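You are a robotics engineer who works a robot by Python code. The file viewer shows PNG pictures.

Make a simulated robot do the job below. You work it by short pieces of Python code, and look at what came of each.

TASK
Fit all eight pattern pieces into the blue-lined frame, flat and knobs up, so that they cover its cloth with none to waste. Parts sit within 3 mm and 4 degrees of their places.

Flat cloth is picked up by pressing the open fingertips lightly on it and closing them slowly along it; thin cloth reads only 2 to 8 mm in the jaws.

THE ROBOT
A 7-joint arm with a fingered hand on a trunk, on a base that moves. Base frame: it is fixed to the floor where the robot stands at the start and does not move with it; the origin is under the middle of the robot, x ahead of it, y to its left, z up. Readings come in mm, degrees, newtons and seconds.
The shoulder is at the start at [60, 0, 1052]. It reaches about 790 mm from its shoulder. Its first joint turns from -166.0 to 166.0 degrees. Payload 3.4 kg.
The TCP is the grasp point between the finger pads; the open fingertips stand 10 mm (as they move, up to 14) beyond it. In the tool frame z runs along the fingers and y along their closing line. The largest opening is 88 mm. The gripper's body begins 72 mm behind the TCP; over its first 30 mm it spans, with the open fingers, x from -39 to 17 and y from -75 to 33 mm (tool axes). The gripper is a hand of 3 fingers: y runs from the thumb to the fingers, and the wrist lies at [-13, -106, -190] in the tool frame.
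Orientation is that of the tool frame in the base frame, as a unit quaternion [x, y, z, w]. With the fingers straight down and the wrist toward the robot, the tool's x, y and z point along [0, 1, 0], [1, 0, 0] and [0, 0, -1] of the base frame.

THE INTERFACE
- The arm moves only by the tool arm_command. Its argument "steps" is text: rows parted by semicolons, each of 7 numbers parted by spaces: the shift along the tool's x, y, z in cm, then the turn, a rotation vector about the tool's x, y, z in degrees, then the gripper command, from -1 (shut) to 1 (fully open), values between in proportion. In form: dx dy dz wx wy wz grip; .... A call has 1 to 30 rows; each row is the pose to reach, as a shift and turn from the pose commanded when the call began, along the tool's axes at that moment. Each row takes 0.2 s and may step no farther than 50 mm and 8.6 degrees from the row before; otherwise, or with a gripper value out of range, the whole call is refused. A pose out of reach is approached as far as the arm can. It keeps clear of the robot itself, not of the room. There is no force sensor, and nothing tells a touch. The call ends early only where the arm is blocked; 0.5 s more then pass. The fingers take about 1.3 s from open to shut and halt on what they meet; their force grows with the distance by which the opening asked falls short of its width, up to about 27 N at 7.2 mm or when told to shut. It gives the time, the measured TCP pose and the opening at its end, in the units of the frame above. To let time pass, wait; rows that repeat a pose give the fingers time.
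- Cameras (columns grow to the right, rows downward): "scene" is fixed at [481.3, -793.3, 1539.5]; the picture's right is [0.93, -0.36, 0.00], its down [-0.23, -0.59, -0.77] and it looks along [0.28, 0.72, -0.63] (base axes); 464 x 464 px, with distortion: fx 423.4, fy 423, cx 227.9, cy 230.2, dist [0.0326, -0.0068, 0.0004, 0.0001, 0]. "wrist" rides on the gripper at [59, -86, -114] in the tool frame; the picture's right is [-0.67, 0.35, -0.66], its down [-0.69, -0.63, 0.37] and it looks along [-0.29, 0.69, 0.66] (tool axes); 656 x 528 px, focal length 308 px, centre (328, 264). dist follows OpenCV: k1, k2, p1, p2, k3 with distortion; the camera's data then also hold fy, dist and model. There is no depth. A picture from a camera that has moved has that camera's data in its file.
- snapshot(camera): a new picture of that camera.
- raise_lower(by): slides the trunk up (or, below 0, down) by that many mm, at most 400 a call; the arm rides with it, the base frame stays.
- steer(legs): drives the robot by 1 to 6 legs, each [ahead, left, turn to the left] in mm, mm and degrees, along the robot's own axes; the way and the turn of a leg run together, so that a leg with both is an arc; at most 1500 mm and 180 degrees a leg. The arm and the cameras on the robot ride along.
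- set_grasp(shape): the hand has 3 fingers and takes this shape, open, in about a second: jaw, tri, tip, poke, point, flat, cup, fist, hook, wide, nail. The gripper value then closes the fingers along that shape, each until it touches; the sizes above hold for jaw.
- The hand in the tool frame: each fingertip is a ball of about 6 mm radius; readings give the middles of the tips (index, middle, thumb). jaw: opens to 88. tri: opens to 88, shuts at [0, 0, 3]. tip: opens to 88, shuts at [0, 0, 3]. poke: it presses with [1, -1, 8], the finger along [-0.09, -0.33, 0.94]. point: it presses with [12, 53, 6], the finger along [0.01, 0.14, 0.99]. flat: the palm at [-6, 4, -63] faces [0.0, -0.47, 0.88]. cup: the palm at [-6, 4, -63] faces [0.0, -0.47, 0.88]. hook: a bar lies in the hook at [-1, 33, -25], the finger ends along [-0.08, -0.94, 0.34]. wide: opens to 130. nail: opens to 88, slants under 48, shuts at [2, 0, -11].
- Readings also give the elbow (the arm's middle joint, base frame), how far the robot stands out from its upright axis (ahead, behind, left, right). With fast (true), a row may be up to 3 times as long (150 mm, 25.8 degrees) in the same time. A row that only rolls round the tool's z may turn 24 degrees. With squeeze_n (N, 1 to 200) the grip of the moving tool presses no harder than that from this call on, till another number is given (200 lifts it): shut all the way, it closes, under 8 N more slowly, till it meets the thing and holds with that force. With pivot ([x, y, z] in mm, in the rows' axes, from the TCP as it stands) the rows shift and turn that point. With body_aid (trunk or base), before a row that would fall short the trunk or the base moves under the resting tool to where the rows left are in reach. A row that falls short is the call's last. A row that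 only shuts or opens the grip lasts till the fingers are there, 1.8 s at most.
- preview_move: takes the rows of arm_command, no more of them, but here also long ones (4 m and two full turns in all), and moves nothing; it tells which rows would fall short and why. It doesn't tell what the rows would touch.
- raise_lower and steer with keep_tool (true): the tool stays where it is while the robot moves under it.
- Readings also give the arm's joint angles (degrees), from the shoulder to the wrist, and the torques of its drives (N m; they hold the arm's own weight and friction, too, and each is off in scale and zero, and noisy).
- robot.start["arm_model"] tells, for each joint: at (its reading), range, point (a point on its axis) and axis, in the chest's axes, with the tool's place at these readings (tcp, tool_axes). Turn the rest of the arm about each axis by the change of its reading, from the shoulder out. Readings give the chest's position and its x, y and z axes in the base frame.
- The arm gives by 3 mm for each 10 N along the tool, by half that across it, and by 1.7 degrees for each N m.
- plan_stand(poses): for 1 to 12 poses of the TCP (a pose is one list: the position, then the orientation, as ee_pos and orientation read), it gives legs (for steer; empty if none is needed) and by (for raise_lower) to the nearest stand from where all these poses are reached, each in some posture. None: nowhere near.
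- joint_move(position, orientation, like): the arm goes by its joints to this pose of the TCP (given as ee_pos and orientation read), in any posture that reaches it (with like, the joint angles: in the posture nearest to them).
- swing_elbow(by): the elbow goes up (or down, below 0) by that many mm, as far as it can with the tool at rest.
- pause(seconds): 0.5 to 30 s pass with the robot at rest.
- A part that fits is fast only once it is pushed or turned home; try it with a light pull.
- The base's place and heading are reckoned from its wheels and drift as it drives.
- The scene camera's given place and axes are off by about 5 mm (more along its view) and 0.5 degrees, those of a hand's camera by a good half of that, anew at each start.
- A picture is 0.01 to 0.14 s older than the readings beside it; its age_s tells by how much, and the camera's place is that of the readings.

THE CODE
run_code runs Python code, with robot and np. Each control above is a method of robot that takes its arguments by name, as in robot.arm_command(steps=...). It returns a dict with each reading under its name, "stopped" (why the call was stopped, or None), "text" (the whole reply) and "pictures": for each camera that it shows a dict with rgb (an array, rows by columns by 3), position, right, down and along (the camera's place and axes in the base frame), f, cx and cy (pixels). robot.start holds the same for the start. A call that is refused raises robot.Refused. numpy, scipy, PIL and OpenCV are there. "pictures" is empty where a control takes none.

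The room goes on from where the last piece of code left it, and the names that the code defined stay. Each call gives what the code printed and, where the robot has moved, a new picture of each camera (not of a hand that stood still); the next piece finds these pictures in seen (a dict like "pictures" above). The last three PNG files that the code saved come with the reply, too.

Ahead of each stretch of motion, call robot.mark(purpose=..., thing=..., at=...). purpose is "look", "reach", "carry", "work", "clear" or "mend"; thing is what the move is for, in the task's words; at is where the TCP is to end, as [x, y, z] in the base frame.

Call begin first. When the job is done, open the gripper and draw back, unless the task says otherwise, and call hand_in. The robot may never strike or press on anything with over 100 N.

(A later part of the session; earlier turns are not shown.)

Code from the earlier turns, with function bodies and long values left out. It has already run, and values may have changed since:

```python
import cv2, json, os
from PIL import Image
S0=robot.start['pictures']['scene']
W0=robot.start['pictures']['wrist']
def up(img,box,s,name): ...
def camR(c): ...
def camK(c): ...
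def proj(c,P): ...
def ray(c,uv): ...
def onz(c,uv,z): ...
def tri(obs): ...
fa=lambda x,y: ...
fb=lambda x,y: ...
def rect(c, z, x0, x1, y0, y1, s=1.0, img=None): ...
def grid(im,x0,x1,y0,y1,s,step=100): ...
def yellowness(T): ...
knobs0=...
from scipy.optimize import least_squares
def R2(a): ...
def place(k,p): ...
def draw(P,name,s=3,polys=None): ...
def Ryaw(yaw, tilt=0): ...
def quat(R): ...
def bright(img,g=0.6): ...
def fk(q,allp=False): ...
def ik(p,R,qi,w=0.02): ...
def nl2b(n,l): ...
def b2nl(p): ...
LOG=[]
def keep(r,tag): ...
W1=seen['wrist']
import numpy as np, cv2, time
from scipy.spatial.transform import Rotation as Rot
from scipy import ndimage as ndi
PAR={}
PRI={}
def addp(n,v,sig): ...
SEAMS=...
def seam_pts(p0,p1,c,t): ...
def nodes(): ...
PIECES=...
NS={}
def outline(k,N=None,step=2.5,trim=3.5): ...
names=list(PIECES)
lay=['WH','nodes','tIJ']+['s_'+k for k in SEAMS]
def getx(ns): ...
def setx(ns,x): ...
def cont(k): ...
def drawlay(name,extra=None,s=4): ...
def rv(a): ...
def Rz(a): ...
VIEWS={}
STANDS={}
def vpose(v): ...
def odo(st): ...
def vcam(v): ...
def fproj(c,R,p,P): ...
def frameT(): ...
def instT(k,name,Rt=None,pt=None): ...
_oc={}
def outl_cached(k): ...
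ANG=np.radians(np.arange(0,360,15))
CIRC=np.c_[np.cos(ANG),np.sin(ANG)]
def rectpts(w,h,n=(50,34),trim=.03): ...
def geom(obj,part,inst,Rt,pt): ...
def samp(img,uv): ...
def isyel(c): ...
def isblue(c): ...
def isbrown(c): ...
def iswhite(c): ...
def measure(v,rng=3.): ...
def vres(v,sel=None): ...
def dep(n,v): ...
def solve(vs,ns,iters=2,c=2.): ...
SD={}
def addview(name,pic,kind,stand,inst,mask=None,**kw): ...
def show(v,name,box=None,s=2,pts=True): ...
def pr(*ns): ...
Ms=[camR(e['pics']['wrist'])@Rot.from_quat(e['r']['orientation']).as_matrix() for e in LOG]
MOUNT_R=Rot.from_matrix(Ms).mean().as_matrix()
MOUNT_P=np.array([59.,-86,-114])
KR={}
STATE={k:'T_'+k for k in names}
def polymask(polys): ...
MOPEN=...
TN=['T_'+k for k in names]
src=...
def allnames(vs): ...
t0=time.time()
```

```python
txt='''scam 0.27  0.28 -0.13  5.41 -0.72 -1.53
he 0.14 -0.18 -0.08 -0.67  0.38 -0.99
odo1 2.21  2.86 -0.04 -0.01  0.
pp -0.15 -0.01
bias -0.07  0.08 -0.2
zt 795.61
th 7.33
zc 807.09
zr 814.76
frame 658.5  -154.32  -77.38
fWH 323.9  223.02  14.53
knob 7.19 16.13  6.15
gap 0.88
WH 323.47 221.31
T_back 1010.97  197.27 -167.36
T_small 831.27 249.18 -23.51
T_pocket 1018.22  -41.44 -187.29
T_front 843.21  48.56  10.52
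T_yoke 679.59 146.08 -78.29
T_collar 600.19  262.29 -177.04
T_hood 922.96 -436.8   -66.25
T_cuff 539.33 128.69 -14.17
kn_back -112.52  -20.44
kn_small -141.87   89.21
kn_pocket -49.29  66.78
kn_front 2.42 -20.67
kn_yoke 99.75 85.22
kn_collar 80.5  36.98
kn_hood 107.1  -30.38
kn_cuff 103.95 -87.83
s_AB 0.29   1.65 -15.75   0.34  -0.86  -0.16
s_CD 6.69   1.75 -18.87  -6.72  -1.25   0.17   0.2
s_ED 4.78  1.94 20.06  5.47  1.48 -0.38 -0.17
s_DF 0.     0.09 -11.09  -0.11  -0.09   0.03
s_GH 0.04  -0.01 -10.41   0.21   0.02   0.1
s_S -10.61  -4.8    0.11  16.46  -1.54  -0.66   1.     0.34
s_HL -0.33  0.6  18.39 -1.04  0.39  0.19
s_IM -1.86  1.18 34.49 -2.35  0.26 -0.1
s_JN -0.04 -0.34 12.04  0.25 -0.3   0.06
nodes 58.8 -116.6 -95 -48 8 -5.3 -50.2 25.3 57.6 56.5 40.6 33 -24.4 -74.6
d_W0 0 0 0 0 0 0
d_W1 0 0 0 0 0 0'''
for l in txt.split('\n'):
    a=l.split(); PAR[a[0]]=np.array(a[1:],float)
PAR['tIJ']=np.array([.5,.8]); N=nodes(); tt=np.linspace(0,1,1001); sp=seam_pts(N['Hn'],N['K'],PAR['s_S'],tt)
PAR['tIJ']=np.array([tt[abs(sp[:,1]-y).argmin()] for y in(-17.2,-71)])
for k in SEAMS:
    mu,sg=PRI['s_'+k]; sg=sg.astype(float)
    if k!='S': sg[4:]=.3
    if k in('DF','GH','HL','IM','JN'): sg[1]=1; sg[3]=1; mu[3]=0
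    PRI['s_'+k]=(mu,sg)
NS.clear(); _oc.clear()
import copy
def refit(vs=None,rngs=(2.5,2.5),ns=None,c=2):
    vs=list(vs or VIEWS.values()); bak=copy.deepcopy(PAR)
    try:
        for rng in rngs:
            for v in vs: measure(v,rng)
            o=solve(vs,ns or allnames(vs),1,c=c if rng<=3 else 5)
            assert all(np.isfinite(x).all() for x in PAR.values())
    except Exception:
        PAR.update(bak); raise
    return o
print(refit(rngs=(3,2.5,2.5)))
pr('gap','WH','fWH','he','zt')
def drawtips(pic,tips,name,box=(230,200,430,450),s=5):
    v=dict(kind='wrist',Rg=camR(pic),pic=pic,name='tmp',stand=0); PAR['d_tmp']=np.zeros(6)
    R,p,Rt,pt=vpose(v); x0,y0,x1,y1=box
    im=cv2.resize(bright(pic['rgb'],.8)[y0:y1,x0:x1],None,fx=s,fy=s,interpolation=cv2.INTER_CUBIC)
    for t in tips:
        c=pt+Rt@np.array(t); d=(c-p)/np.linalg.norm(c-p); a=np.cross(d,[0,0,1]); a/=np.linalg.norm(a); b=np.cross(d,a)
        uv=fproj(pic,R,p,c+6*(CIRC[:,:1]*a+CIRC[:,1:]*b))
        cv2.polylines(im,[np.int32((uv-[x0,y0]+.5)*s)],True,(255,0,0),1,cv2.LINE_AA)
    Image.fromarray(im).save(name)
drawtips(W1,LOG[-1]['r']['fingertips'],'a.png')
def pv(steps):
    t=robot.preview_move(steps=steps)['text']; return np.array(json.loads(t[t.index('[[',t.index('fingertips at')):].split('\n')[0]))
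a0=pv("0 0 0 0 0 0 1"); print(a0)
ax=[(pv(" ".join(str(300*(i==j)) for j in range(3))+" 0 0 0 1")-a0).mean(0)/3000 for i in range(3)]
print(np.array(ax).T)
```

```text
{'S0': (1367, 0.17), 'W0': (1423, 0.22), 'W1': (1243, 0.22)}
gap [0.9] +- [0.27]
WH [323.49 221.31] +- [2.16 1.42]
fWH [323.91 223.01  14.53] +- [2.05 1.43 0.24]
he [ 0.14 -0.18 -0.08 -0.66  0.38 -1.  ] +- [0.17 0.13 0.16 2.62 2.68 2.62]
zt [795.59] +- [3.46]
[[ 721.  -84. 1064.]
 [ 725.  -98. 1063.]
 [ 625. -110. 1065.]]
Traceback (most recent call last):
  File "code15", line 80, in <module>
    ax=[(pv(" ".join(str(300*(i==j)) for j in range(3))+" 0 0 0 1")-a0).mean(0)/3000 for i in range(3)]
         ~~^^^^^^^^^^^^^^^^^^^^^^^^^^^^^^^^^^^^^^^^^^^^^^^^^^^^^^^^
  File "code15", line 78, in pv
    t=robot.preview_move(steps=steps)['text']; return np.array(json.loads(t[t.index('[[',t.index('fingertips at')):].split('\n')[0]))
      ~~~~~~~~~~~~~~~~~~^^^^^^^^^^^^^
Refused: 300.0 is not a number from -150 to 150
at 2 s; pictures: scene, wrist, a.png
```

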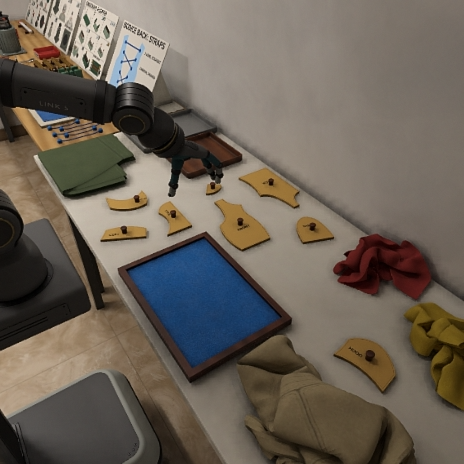

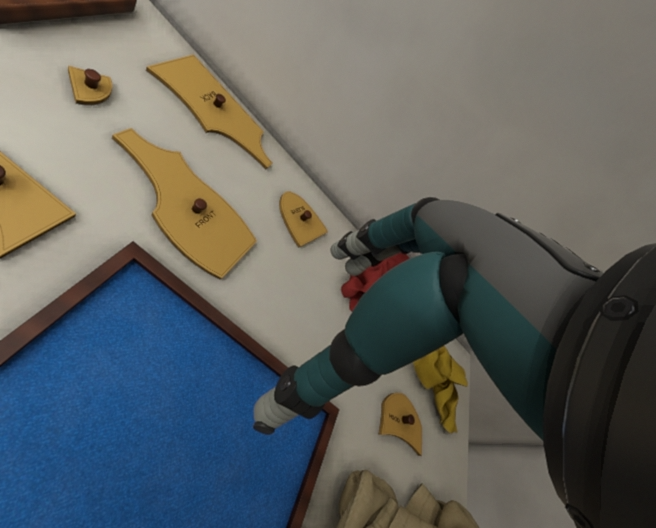

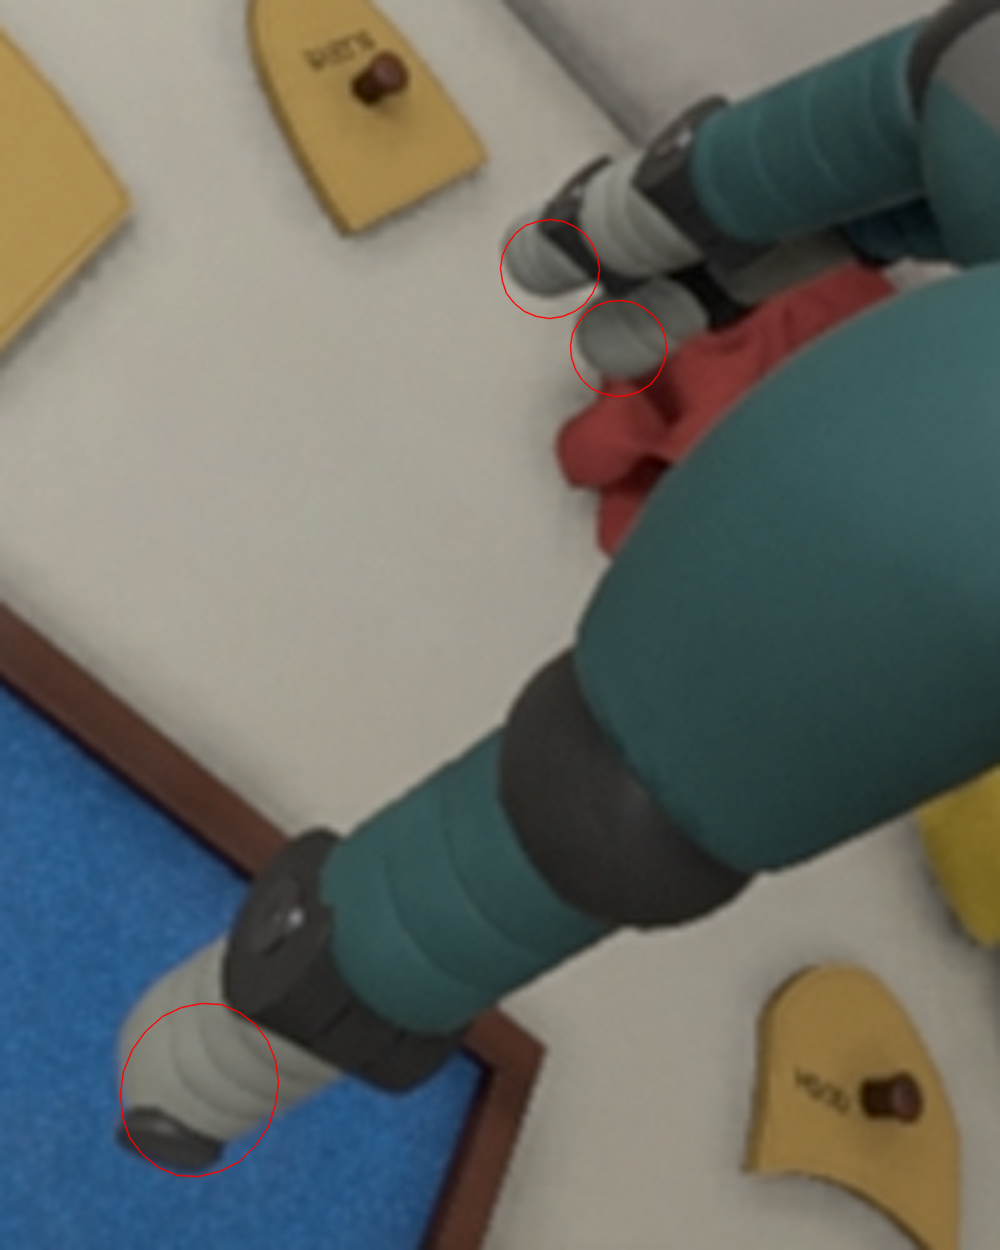

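```python
def orth(M): u,s_,vt=np.linalg.svd(M); return u@vt
def readcmd(tips):
    a0=pv("0 0 0 0 0 0 1")
    M=np.array([(pv(" ".join(str(150*(i==j)) for j in range(3))+" 0 0 0 1")-pv(" ".join(str(-150*(i==j)) for j in range(3))+" 0 0 0 1")).mean(0)/3000 for i in range(3)]).T
    R=orth(M); return R,(a0-np.array(tips)@R.T).mean(0)
CMD={}
CMD['R'],CMD['p']=readcmd(LOG[-1]['r']['fingertips']); CMD['g']=1.
def yawof(R): return np.degrees(np.arctan2(R[1,1],R[0,1]))
print(CMD,yawof(CMD['R']))
STAND=1
def w2r(R,p):
    O,t=odo(STAND); return O.T@R,O.T@(p-t)
def gval(mm): return mm/44.-1
def rows(poses):
    o=[]
    for R,p,g in poses:
        d=CMD['R'].T@(p-CMD['p'])/10; w=Rot.from_matrix(CMD['R'].T@R).as_rotvec(degrees=True)
        o.append(' '.join('%.3f'%x for x in [*d,*w,g]))
    return '; '.join(o)
def path(pts,R1,g1=None,v=42,wmax=7.8,rs=(0,1),gs=(0,1),nmin=2,R0=None,p0=None,g0=None):
    """smooth Bezier through control points pts (last = goal); turn and grip change within given parts of the way"""
    R0=CMD['R'] if R0 is None else R0; p0=CMD['p'] if p0 is None else p0; g0=CMD['g'] if g0 is None else g0
    g1=g0 if g1 is None else g1
    C=np.array([p0]+list(pts),float); u=np.linspace(0,1,400)
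    from scipy.interpolate import BSpline
    k=min(2,len(C)-1); kn=np.r_[[0]*k,np.linspace(0,1,len(C)-k+1),[1]*k]; Q=BSpline(kn,C,k)(u)
    L=np.r_[0,np.cumsum(np.linalg.norm(np.diff(Q,axis=0),axis=1))]+u*1e-6; w=Rot.from_matrix(R0.T@R1).as_rotvec()
    part=lambda s,ab:np.clip((s-ab[0])/(ab[1]-ab[0]),0,1)
    for n in range(nmin,60):
        t=np.arange(1,n+1)/n; a=min(.3,2.5/n); tt=np.linspace(0,1,500); vel=np.minimum(1,np.minimum(tt/a,(1-tt)/a))+1e-3; cs=np.cumsum(vel); s_=np.interp(t,tt,(cs-cs[0])/(cs[-1]-cs[0]))
        Pp=np.c_[[np.interp(s_*L[-1],L,Q[:,i]) for i in range(3)]].T; f=part(s_,rs)
        if np.linalg.norm(np.diff(np.vstack([p0,Pp]),axis=0),axis=1).max()<=v and np.diff(np.r_[0,f]).max()*np.degrees(np.linalg.norm(w))<=wmax: break
    return [(R0@Rot.from_rotvec(w*fi).as_matrix(),p,g0+(g1-g0)*gi) for fi,p,gi in zip(f,Pp,part(s_,gs))]
def meas(pic):
    Rt=camR(pic).T@MOUNT_R; return Rt,pic['position']-Rt@MOUNT_P
def go(poses,tag,check=True,**kw):
    st=rows(poses)
    if check:
        t=robot.preview_move(steps=st)['text']
        if not t.startswith('every row'): print(t); raise RuntimeError('preview')
    r=robot.arm_command(steps=st,**kw); CMD['R'],CMD['p'],CMD['g']=poses[-1]
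    e=keep(r,tag); e['cmd']=dict(CMD); e['stand']=STAND
    e['pics']=dict(e['pics']); e['pics']['wrist']=robot.snapshot(camera='wrist')['pictures']['wrist']
    Rm,pm=meas(e['pics']['wrist'])
    print(tag,len(poses),'rows; stopped',r['stopped'],'ee',r['ee_pos'],'err',(np.array(r['ee_pos'])-CMD['p']).round(2),(pm-CMD['p']).round(2),Rot.from_matrix(Rm@CMD['R'].T).as_rotvec(degrees=True).round(2),'gap',r['finger_gap'],r['fingertips'],'q',r['joint angles'],'trunk',r['trunk travel left (down, up)'],'base',r['robot x, y, heading'])
    if r['stopped']: print(r['text'])
    return e
def knobw(k,inst=None):
    R,t=instT(k,inst or STATE[k]); return R@np.r_[PAR['kn_'+k],0]+t
KOFF=np.array([-1.,0.,0.])
def grasp_pose(k,yaw,h):
    R=Ryaw(yaw); return w2r(R,knobw(k)+[0,0,h]-R@KOFF)
R1,p1=grasp_pose('cuff',35,60)
robot.mark(purpose='reach',thing='CUFF pattern piece',at=grasp_pose('cuff',35,11)[1].round().tolist())
e=go(path([p1+[0,0,70],p1],R1,gval(32)),'cuff_hover')
```

```text
{'R': array([[-0.20997268,  0.97770698,  0.00072916],
       [ 0.97770706,  0.20997306, -0.00047812],
       [-0.00062057,  0.00061252, -0.99999962]]), 'p': array([ 673.86141904,  -99.53981593, 1066.1890451 ]), 'g': 1.0} 12.120775579201828
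would fall short: row 7, 8, 9, 10, 11 (row 7: joint 4 at its end (1 is at the shoulder); short by 27.0 mm and 2.0 degrees; the last pose is in reach with the trunk moved by -150.0 mm; with body_aid the robot looks for a place from which the rows are in reach)
fingertips at the last pose, as now bent (base frame): [[574.0, 165.0, 861.0], [583.0, 155.0, 860.0], [496.0, 105.0, 862.0]]
Traceback (most recent call last):
  File "code16", line 56, in <module>
    e=go(path([p1+[0,0,70],p1],R1,gval(32)),'cuff_hover')
  File "code16", line 41, in go
    if not t.startswith('every row'): print(t); raise RuntimeError('preview')
                                                ^^^^^^^^^^^^^^^^^^^^^^^^^^^^^
RuntimeError: preview
at 2 s; pictures: scene, wrist
```

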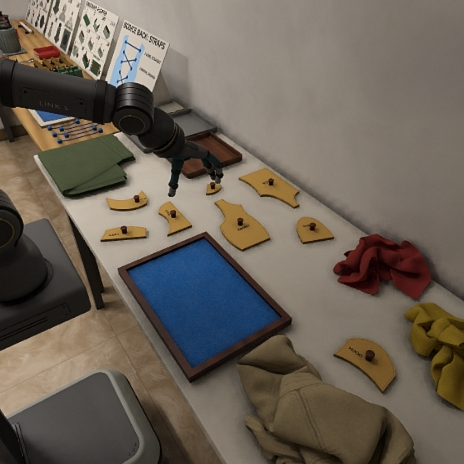

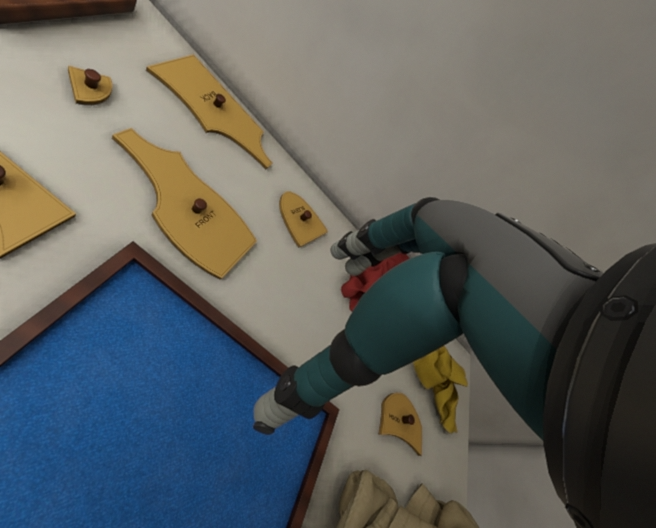

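```python
def lastr(): return LOG[-1]['r']
def shoulder():
    r=lastr(); return np.array(r['chest position'])+np.array(r['chest axes']).T@[60.6,0,0]
def wdist(poses): return np.array([np.linalg.norm(p+R@[-13,-106,-190]-shoulder()) for R,p,g in poses]).round()
R1,p1=grasp_pose('cuff',95,60)
ps=path([p1+[25,-20,70],p1],R1,gval(32)); print(wdist(ps))
robot.mark(purpose='reach',thing='CUFF pattern piece',at=grasp_pose('cuff',95,11)[1].round().tolist())
e=go(ps,'cuff_hover')
```

```text
[357. 347. 333. 319. 306. 295. 286. 279. 274. 271. 271. 274. 276. 278.]
cuff_hover 14 rows; stopped None ee [535.6, 132.4, 861.6] err [-0.21  0.16 -1.36] [ 0.46  1.18 -0.34] [-0.07 -0.12 -0.13] gap 30.2 [[5.1, 21.4, 3.3], [-8.8, 21.9, 3.1], [-0.3, -21.7, 2.5]] q [-32.0, 13.7, -29.2, 136.5, 67.2, 47.4, -133.8] trunk [-525.0, 65.0] base [232.7, -58.6, 12.2]
at 6 s; pictures: scene, wrist
```

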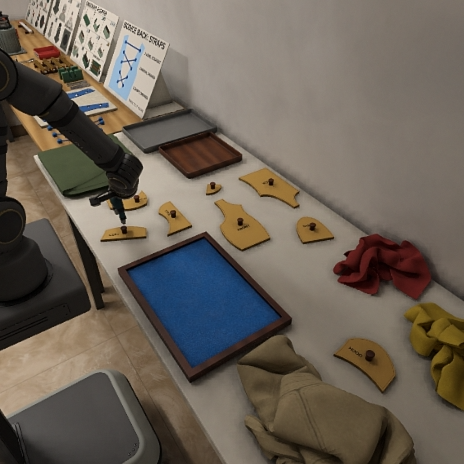

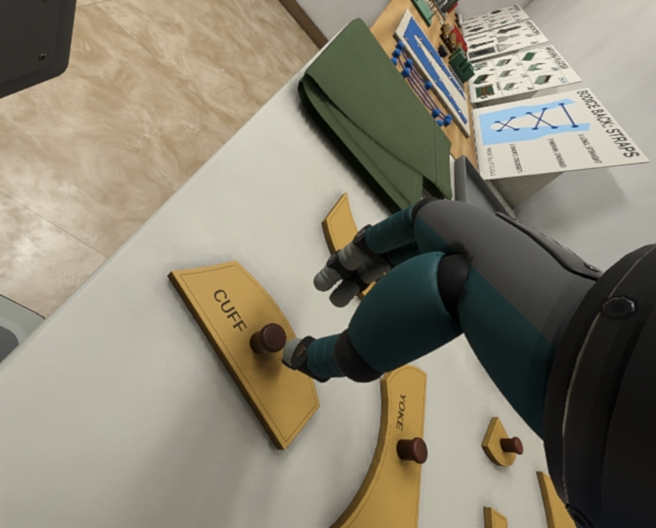

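```python
M30=polymask([[(313,280),(330,256),(362,226),(425,196),(510,210),(600,265),(656,240),(656,528),(555,528),(543,440),(463,335),(380,378),(322,382),(283,364),(283,345),(305,335),(347,330),(358,304),(335,307),(329,294),(316,290)]])
def addw(e,mask,inst=None,**kw):
    v=addview(e['tag'],e['pics']['wrist'],'wrist',e['stand'],inst or STATE,mask,**kw); v['e']=e
    PRI['d_'+v['name']][1][:]=[.12,.12,.12,.6,.6,.6]
    return v
for n in('W0','W1'): PRI['d_'+n][1][:]=[.12,.12,.12,.6,.6,.6]
v=addw(e,M30)
show(v,'a.png',pts=False)
```

```text
at 6 s; pictures: a.png
```

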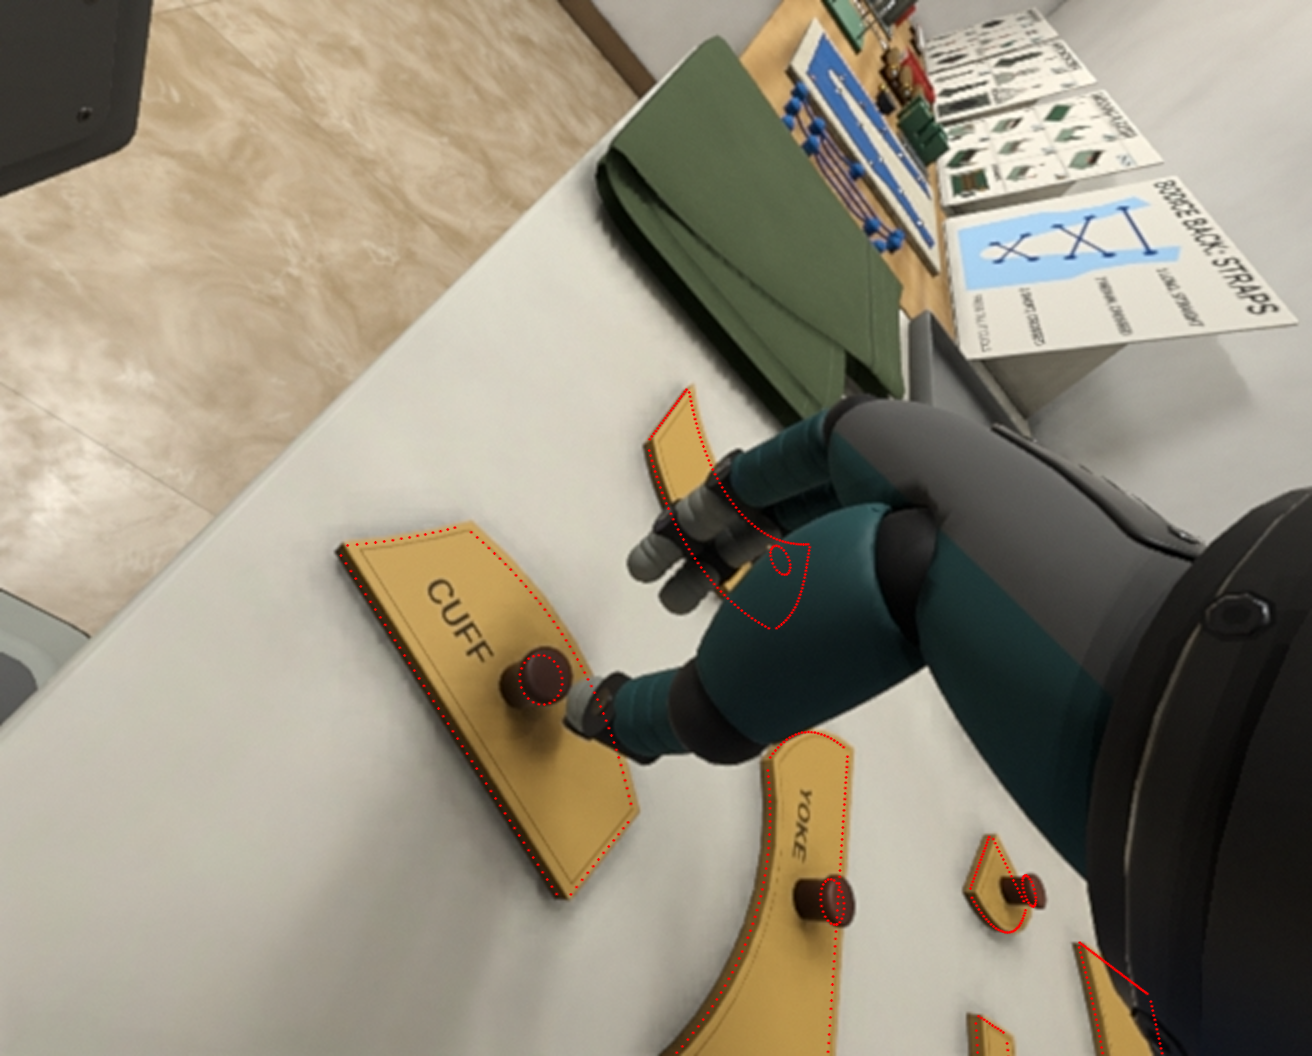

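```python
print(refit([v],(6,5,4),['d_'+v['name']]))
print(refit(rngs=(4,3,2.5)))
pr('he','odo1','gap','WH','fWH','zt','th','zc','zr','knob','T_cuff','kn_cuff','d_cuff_hover','pp','bias')
show(v,'a.png',(150,180,560,528),3)
drawtips(v['pic'],e['r']['fingertips'],'b.png',(230,220,430,420),6)
Rg,pg=grasp_pose('cuff',95,11); print(pg,CMD['p'])
```

```text
{'cuff_hover': (486, 0.51)}
{'S0': (1388, 0.18), 'W0': (1430, 0.22), 'W1': (1265, 0.22), 'cuff_hover': (484, 0.22)}
he [ 0.14 -0.11 -0.1  -1.36  1.03 -1.89] +- [0.17 0.12 0.16 1.72 1.18 1.72]
odo1 [-0.02  1.89  0.02 -0.03  0.01] +- [1.43 1.73 0.14 0.05 0.04]
gap [0.97] +- [0.2]
WH [320.22 219.32] +- [1.31 0.8 ]
fWH [321.07 220.98  14.41] +- [1.16 0.84 0.22]
zt [798.74] +- [2.71]
th [7.89] +- [0.25]
zc [810.14] +- [2.74]
zr [818.24] +- [2.68]
knob [ 7.03 16.27  6.17] +- [0.11 0.24 0.22]
T_cuff [536.92 126.06 -14.16] +- [1.44 1.82 0.25]
kn_cuff [102.83 -87.72] +- [0.49 0.39]
d_cuff_hover [-0.02  0.06  0.06  0.02 -0.08 -0.5 ] +- [0.09 0.08 0.09 0.59 0.59 0.55]
pp [-0.48 -0.11] +- [0.35 0.38]
bias [-0.06  0.13 -0.4 ] +- [0.06 0.06 0.14]
[534.72171349 130.35338265 817.76431181] [535.8091437  132.23687484 862.95753076]
at 6 s; pictures: a.png, b.png
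```

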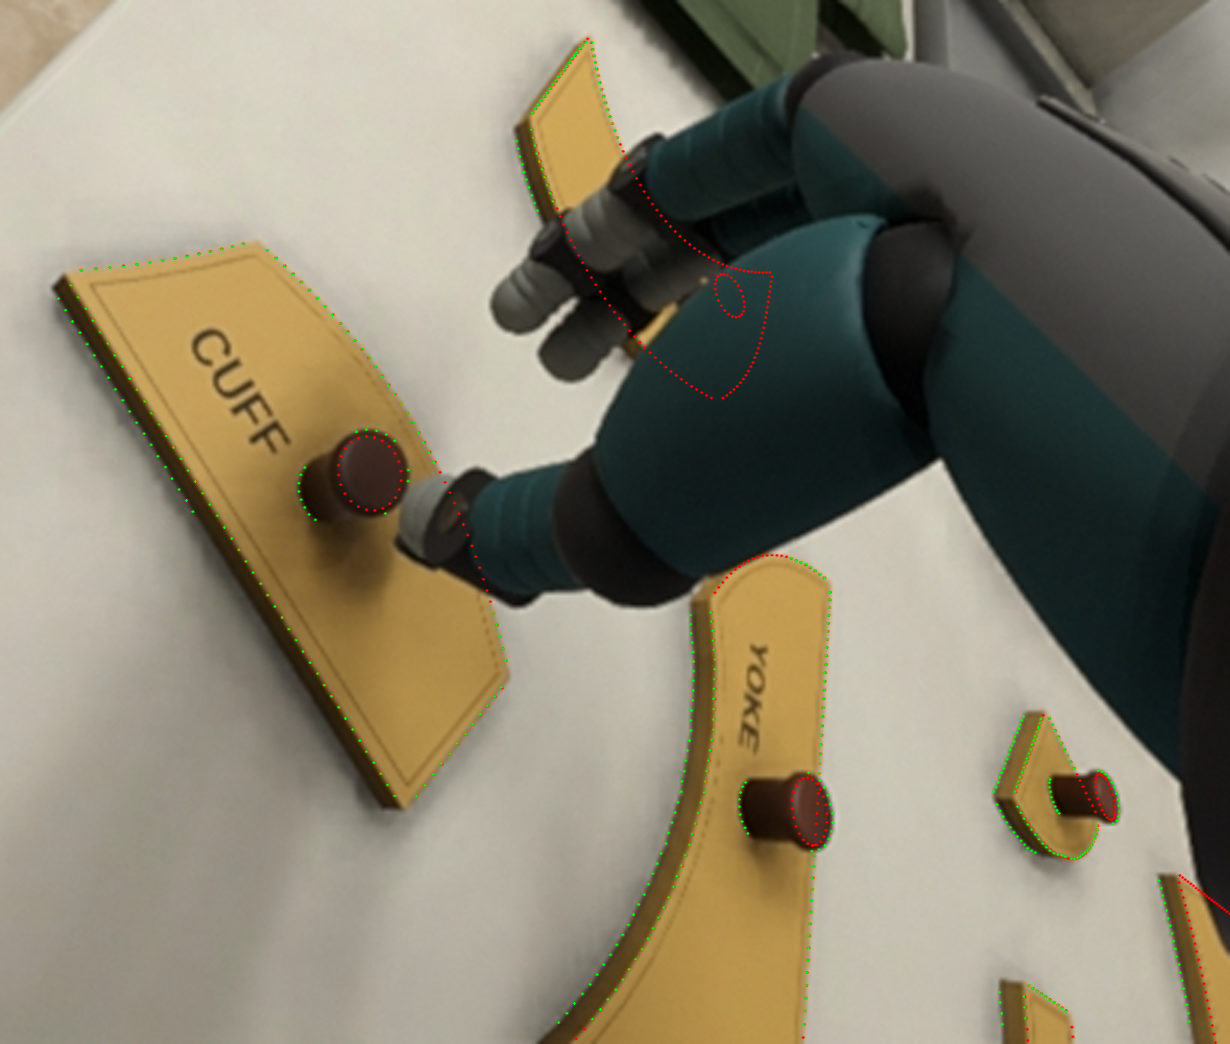

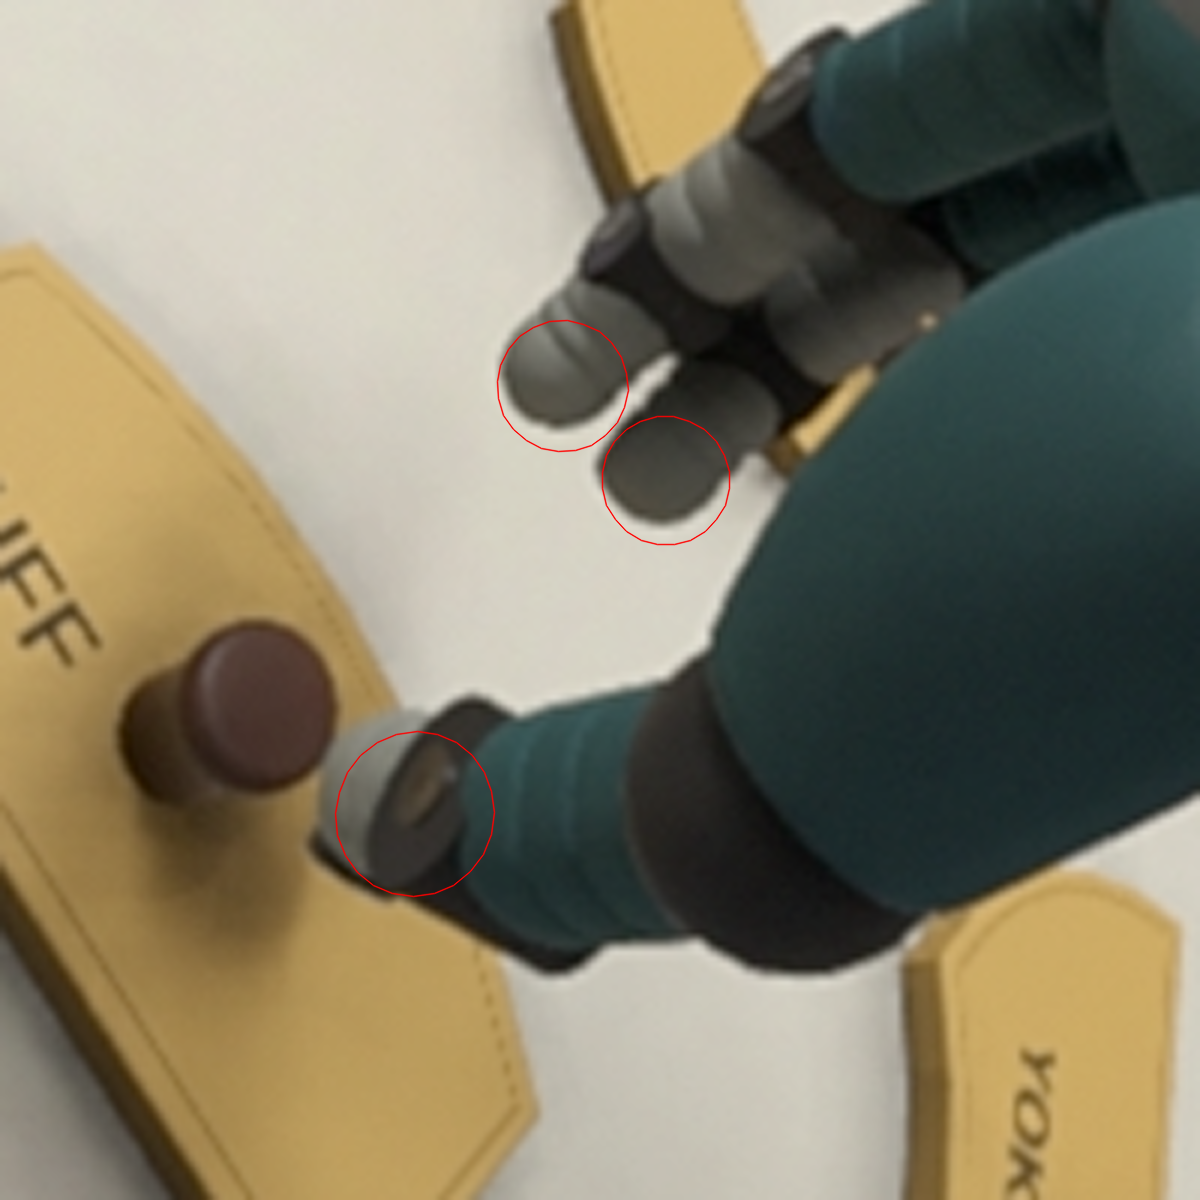

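```python
TIPOBS=[([5.1,21.4,3.3],(230+561.5/6-.5,220+370.5/6-.5),1.),([-8.8,21.9,3.1],(230+659.5/6-.5,220+462.5/6-.5),1.),([-.3,-21.7,2.5],(230+402.5/6-.5,220+795.5/6-.5),2.5),
        ([5.3,49.2,2.1],(230+546.5/5-.5,200+254.5/5-.5),1.),([-8.9,50.1,3.7],(230+620.5/5-.5,200+334.5/5-.5),1.),([-.3,-49.6,.8],(230+197.5/5-.5,200+1068.5/5-.5),3.)]
def extra():
    he=PAR['he']; R=rv(he[:3])@MOUNT_R; p=MOUNT_P+MOUNT_R.T@he[3:]
    r=[((fproj(W0,R,p,np.array([t]))[0]-uv)/sg) for t,uv,sg in TIPOBS]
    r.append(np.array([((PAR['fWH'][0]-PAR['WH'][0])-(PAR['fWH'][1]-PAR['WH'][1]))/.15]))
    return np.concatenate(r)
src=open('m2.py').read()
src=src.replace("x=getx(ns); J=","e0=extra(); Je=np.zeros((len(e0),len(getx(ns)))); x=getx(ns); J=").replace("                PAR[n][j]-=h; col+=1","                if n in('he','pp','WH','fWH'): Je[:,col]=(extra()-e0)/h\n                PAR[n][j]-=h; col+=1").replace("A=(J.T*w)@J+np.diag(1/sg**2); dx=np.linalg.solve(A,-(J.T@(w*r)+(x-mu)/sg**2))","A=(J.T*w)@J+Je.T@Je+np.diag(1/sg**2); dx=np.linalg.solve(A,-(J.T@(w*r)+Je.T@e0+(x-mu)/sg**2))")
open('m2.py','w').write(src); exec(src)
print(refit(rngs=(2.5,2.5))); print(extra().round(1))
pr('he','odo1','gap','WH','fWH','zt','th','zc','zr','knob','pp')
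print(MOUNT_R.T@PAR['he'][3:])
Rg,pg=grasp_pose('cuff',95,11); print(pg,CMD['p'])
```

```text
{'S0': (1387, 0.18), 'W0': (1429, 0.22), 'W1': (1268, 0.23), 'cuff_hover': (483, 0.21)}
[-0.8  0.5  0.1  0.8  0.5  0.2  0.8 -0.3 -0.4 -0.4  0.6 -0.5 -0.2]
he [ 0.27 -0.18 -0.22 -1.    1.8  -1.82] +- [0.13 0.1  0.11 0.37 0.44 0.89]
odo1 [-0.73  0.68  0.07 -0.02  0.01] +- [1.32 1.41 0.14 0.05 0.04]
gap [0.96] +- [0.19]
WH [319.41 219.1 ] +- [1.13 0.77]
fWH [320.93 220.66  14.39] +- [1.13 0.79 0.22]
zt [798.93] +- [1.47]
th [7.87] +- [0.25]
zc [810.28] +- [1.52]
zr [818.33] +- [1.41]
knob [ 7.01 16.23  6.18] +- [0.11 0.24 0.22]
pp [-0.45 -0.18] +- [0.35 0.38]
[-0.04792526 -2.74946956  0.11447743]
[535.5577044  129.59373195 817.95757851] [535.8091437  132.23687484 862.95753076]
at 6 s; pictures: none, as the robot has not moved
```

```python
Rg,pg=grasp_pose('cuff',95,12)
ps=path([pg+[0,0,20],pg],Rg,v=20)
ps+=[(Rg,pg,-1.)]
e=go(ps,'cuff_grip')
up(e['pics']['wrist']['rgb'],(130,150,480,500),3,'a.png')
```

```text
cuff_grip 5 rows; stopped None ee [535.4, 130.2, 820.4] err [-0.16  0.61  1.44] [-0.02 -0.04 -0.01] [-0.19  0.01  0.04] gap 4.2 [[2.1, 9.8, 4.5], [-10.0, 8.3, 3.3], [0.3, -9.0, 1.7]] q [-28.3, 23.2, -25.9, 136.0, 77.6, 47.3, -145.8] trunk [-525.0, 65.0] base [232.7, -58.6, 12.2]
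at 9 s; pictures: scene, wrist, a.png
```

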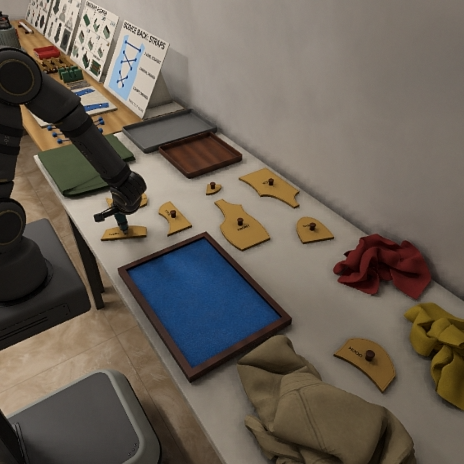

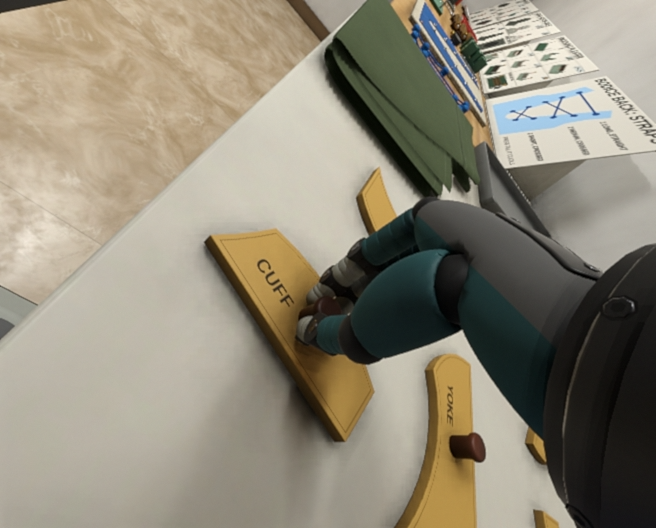

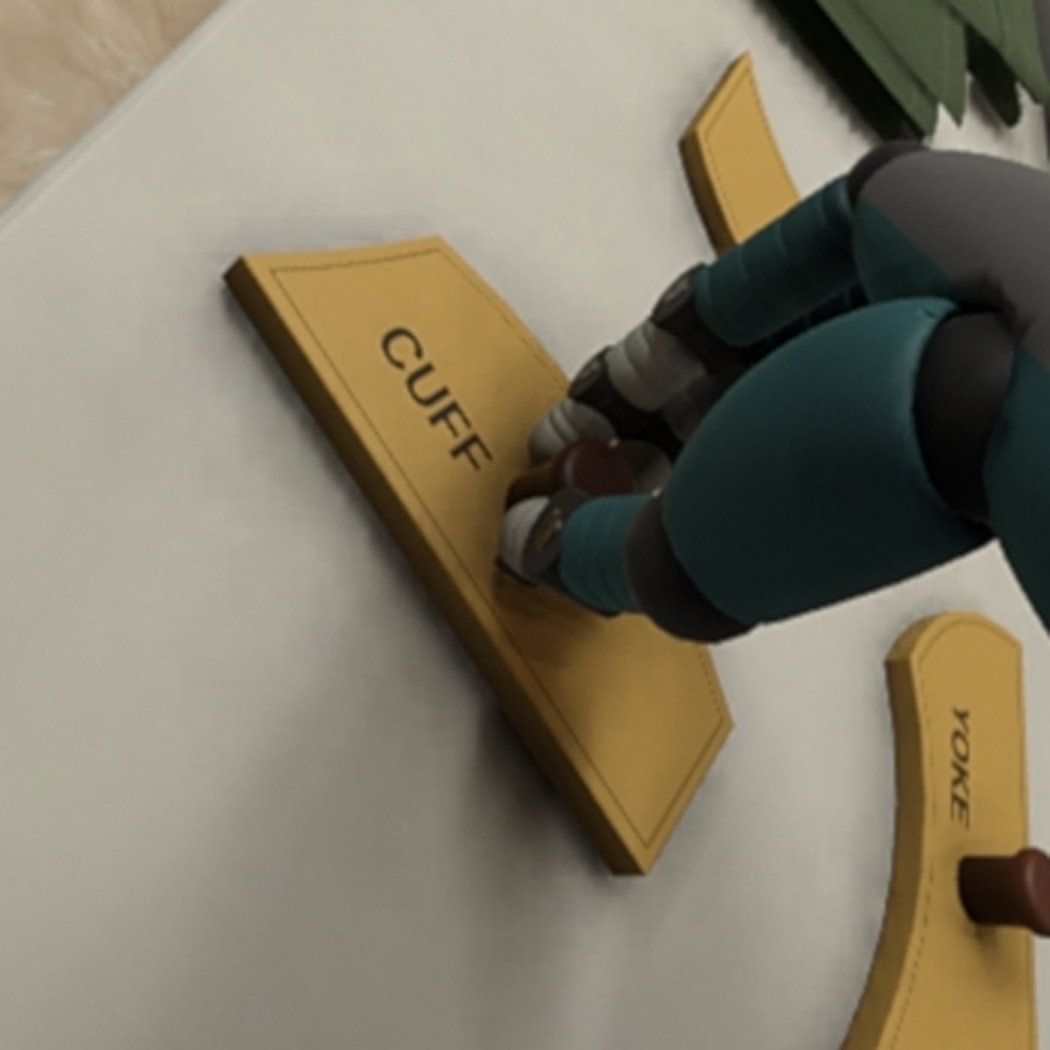

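```python
MG=polymask([[(305,298),(319,274),(345,252),(362,232),(425,196),(510,210),(600,265),(656,240),(656,528),(555,528),(543,440),(463,332),(380,358),(358,365),(337,356),(320,349),(296,340),(296,315)]])
def mkheld(k,v,name,frominst):
    _,_,Rt,pt=vpose(v); R,t=instT(k,frominst,Rt,pt)
    ref=R@np.r_[KR[k],0]+t; tl=Rt.T@(ref-pt); M=np.diag([1,-1,-1.])@Rt.T@R
    z=M[:,2]; ax=np.cross([0,0,1],z); tilt=np.degrees(ax/max(np.linalg.norm(ax),1e-9)*np.arcsin(np.linalg.norm(ax))); Mz=rv(tilt).T@M
    addp(name,[tl[0],tl[1],np.degrees(np.arctan2(Mz[1,0],Mz[0,0])),tl[2],tilt[0],tilt[1]],[5,5,8,5,5,5])
def heldinfo(k,name):
    R,t=instT(k,name,np.eye(3),np.zeros(3)); print(name,'knob base in tool',(R@np.r_[PAR['kn_'+k],0]+t).round(2),'th,tilt',PAR[name][[2,4,5]].round(2),'sd',SD.get(name,np.zeros(6)).round(2))
v=addw(e,MG); mkheld('cuff',v,'H_cuff','T_cuff'); heldinfo('cuff','H_cuff'); v['inst']['cuff']='H_cuff'
print(refit([v],(8,6,5,4,3),['d_'+v['name'],'H_cuff']))
print(refit(rngs=(2.5,2.5))); heldinfo('cuff','H_cuff')
pr('he','gap','WH','fWH','zt','th','zc','zr','d_cuff_grip')
show(v,'a.png',(150,150,560,528),3)
```

```text
H_cuff knob base in tool [-1.02  0.07 11.99] th,tilt [160.64  -0.19   0.02] sd [0. 0. 0. 0. 0. 0.]
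{'cuff_grip': (363, 0.26)}
{'S0': (1387, 0.18), 'W0': (1432, 0.22), 'W1': (1268, 0.23), 'cuff_hover': (483, 0.21), 'cuff_grip': (364, 0.24)}
H_cuff knob base in tool [-1.93  1.97 12.06] th,tilt [162.02   1.47  -0.45] sd [0.43 0.94 0.32 0.85 0.23 0.43]
he [ 0.24 -0.2  -0.2  -1.05  1.89 -1.87] +- [0.12 0.09 0.11 0.35 0.42 0.81]
gap [0.95] +- [0.18]
WH [319.71 219.31] +- [0.95 0.64]
fWH [321.24 220.88  14.4 ] +- [0.96 0.68 0.22]
zt [798.57] +- [1.16]
th [7.89] +- [0.17]
zc [809.93] +- [1.25]
zr [818.01] +- [1.15]
d_cuff_grip [ 0.07 -0.03 -0.03  0.37  0.19  0.25] +- [0.08 0.07 0.08 0.43 0.43 0.45]
at 9 s; pictures: a.png
```

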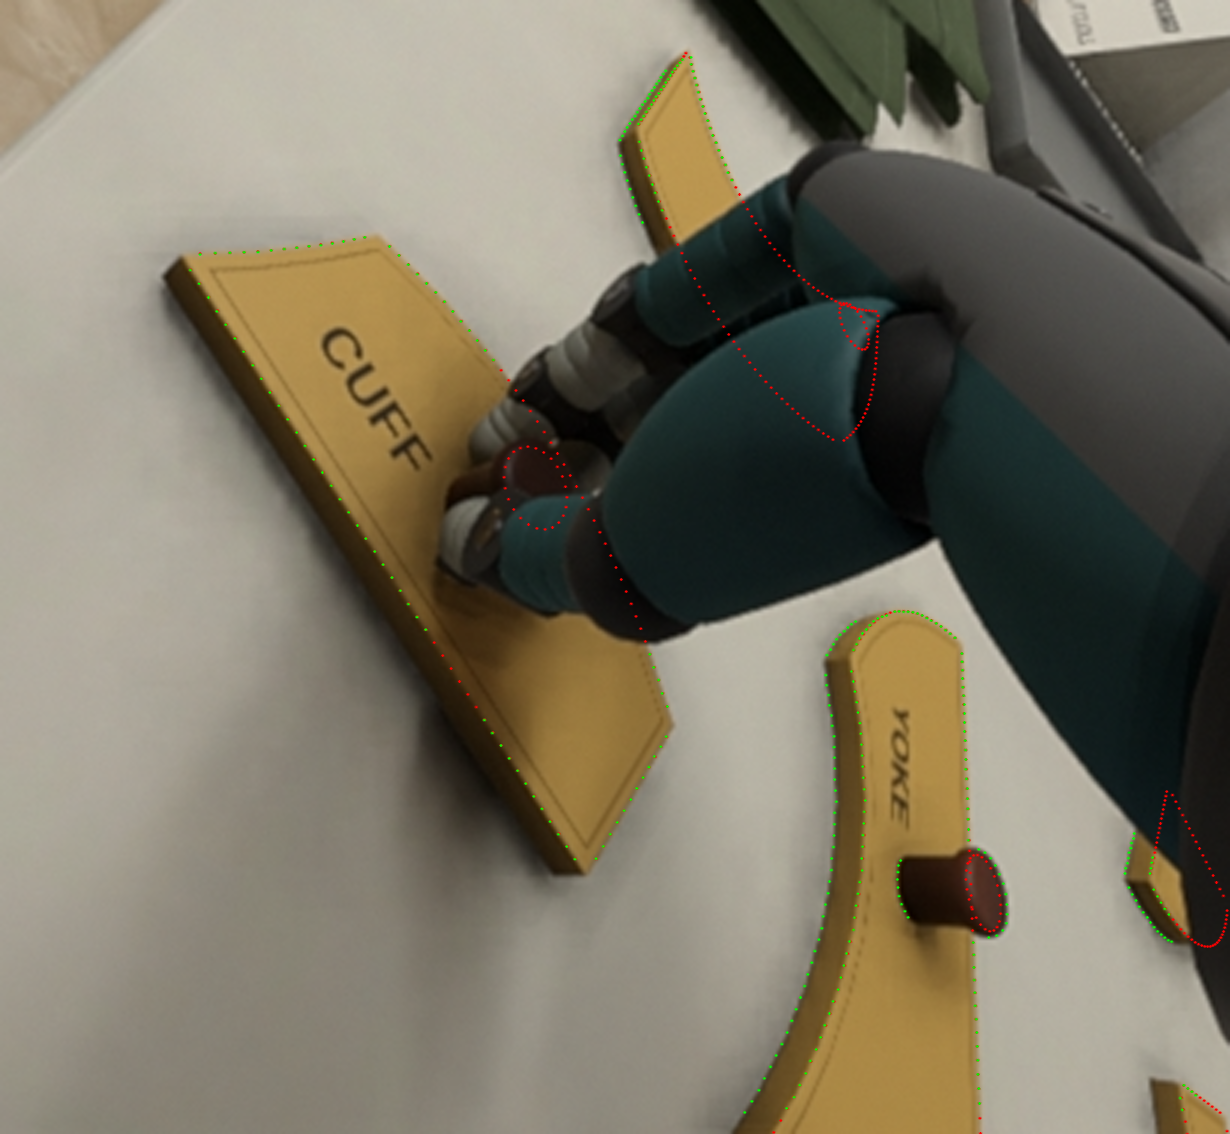

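```python
def place_pose(k,held,off=(0,0,0),dz=0):
    PAR['P_tmp']=np.array([off[0],off[1],off[2],dz,0,0.]); Rw,tw=instT(k,'P_tmp'); Rh,th_=instT(k,held,np.eye(3),np.zeros(3))
    R=Rw@Rh.T; return w2r(R,tw-R@th_)
OFF=dict(cuff=(.2,-.2,0))
R1,p1=place_pose('cuff','H_cuff',OFF['cuff'],16); print(p1,yawof(R1))
p0=CMD['p']
ps=path([p0+[0,0,55],[600,20,895],[625,-170,895],p1+[0,0,45],p1],R1,rs=(.12,.88)); print(wdist(ps))
robot.mark(purpose='carry',thing='CUFF pattern piece',at=(p1-[0,0,16]).round().tolist())
e=go(ps,'cuff_over')
```

```text
[ 586.93894901 -275.92043046  845.81618248] 30.405545353855743
[279. 278. 284. 288. 293. 297. 303. 310. 319. 329. 338. 343. 357. 361. 362.]
cuff_over 15 rows; stopped None ee [587.2, -277.9, 846.4] err [ 0.26 -1.98  0.58] [ 0.78 -2.1  -0.38] [ 0.21 -0.07 -0.16] gap 2.4 [[5.5, -1.9, 0.3], [-13.4, 13.6, 4.4], [-3.1, -1.7, 0.6]] q [23.1, 40.4, -50.0, 115.8, 80.5, 69.9, -138.7] trunk [-525.0, 65.0] base [232.7, -58.6, 12.2]
at 12 s; pictures: scene, wrist
```

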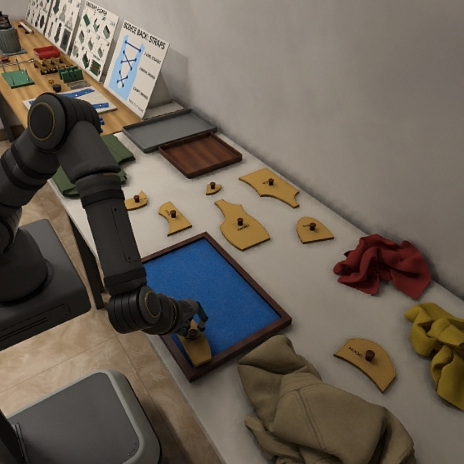

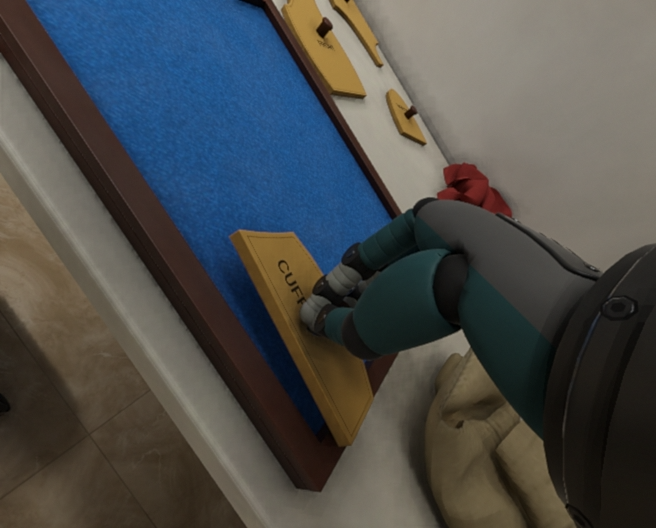

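```python
MG2=polymask([[(300,305),(315,280),(342,256),(362,232),(425,196),(510,210),(600,265),(656,240),(656,528),(555,528),(543,440),(463,332),(380,358),(358,362),(337,348),(312,336),(300,322)]])
STATE['cuff']='H_cuff2'
v=addw(e,MG2); addp('H_cuff2',PAR['H_cuff'],[10,10,20,10,20,20])
up(bright(v['pic']['rgb'],.7),(200,200,440,470),5,'b.png')
v['inst'].pop('cuff'); print(refit([v],(6,4,3),['d_'+v['name']])); v['inst']['cuff']='H_cuff2'
# corners of the top face, as seen
N=nodes(); cor=np.array([N['K']+[.5,0],N['BR'],N['N']+[0,-.5],N['J']+[.5,-.5]]); uvs=np.array([(239,230),(351,445),(372,395),(293,233)],float)
def f(x):
    PAR['H_cuff2']=x.copy(); R,p,Rt,pt=vpose(v); Ri,ti=instT('cuff','H_cuff2',Rt,pt)
    return np.r_[(fproj(v['pic'],R,p,np.c_[cor,np.zeros(4)]@Ri.T+ti)-uvs).ravel(),(x-PAR['H_cuff'])*.05]
rr=least_squares(f,PAR['H_cuff'].copy()); print(f(rr.x).round(1)); heldinfo('cuff','H_cuff2')
print(refit([v],(4,3,3),['d_'+v['name'],'H_cuff2'])); heldinfo('cuff','H_cuff2')
show(v,'a.png',pts=True)
```

```text
{'cuff_over': (723, 0.27)}
[ 0.2  0.8  0.2 -1.2 -0.   1.9 -0.5 -1.4 -0.4  0.2 -0.1 -0.   0.3 -0.4]
H_cuff2 knob base in tool [-9.39  5.25 11.69] th,tilt [160.65   7.24  -8.82] sd [0. 0. 0. 0. 0. 0.]
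{'cuff_over': (775, 0.27)}
H_cuff2 knob base in tool [-8.46  4.81 11.17] th,tilt [158.62   7.05  -7.23] sd [0.13 0.77 0.48 0.53 0.22 0.72]
at 12 s; pictures: b.png, a.png
```

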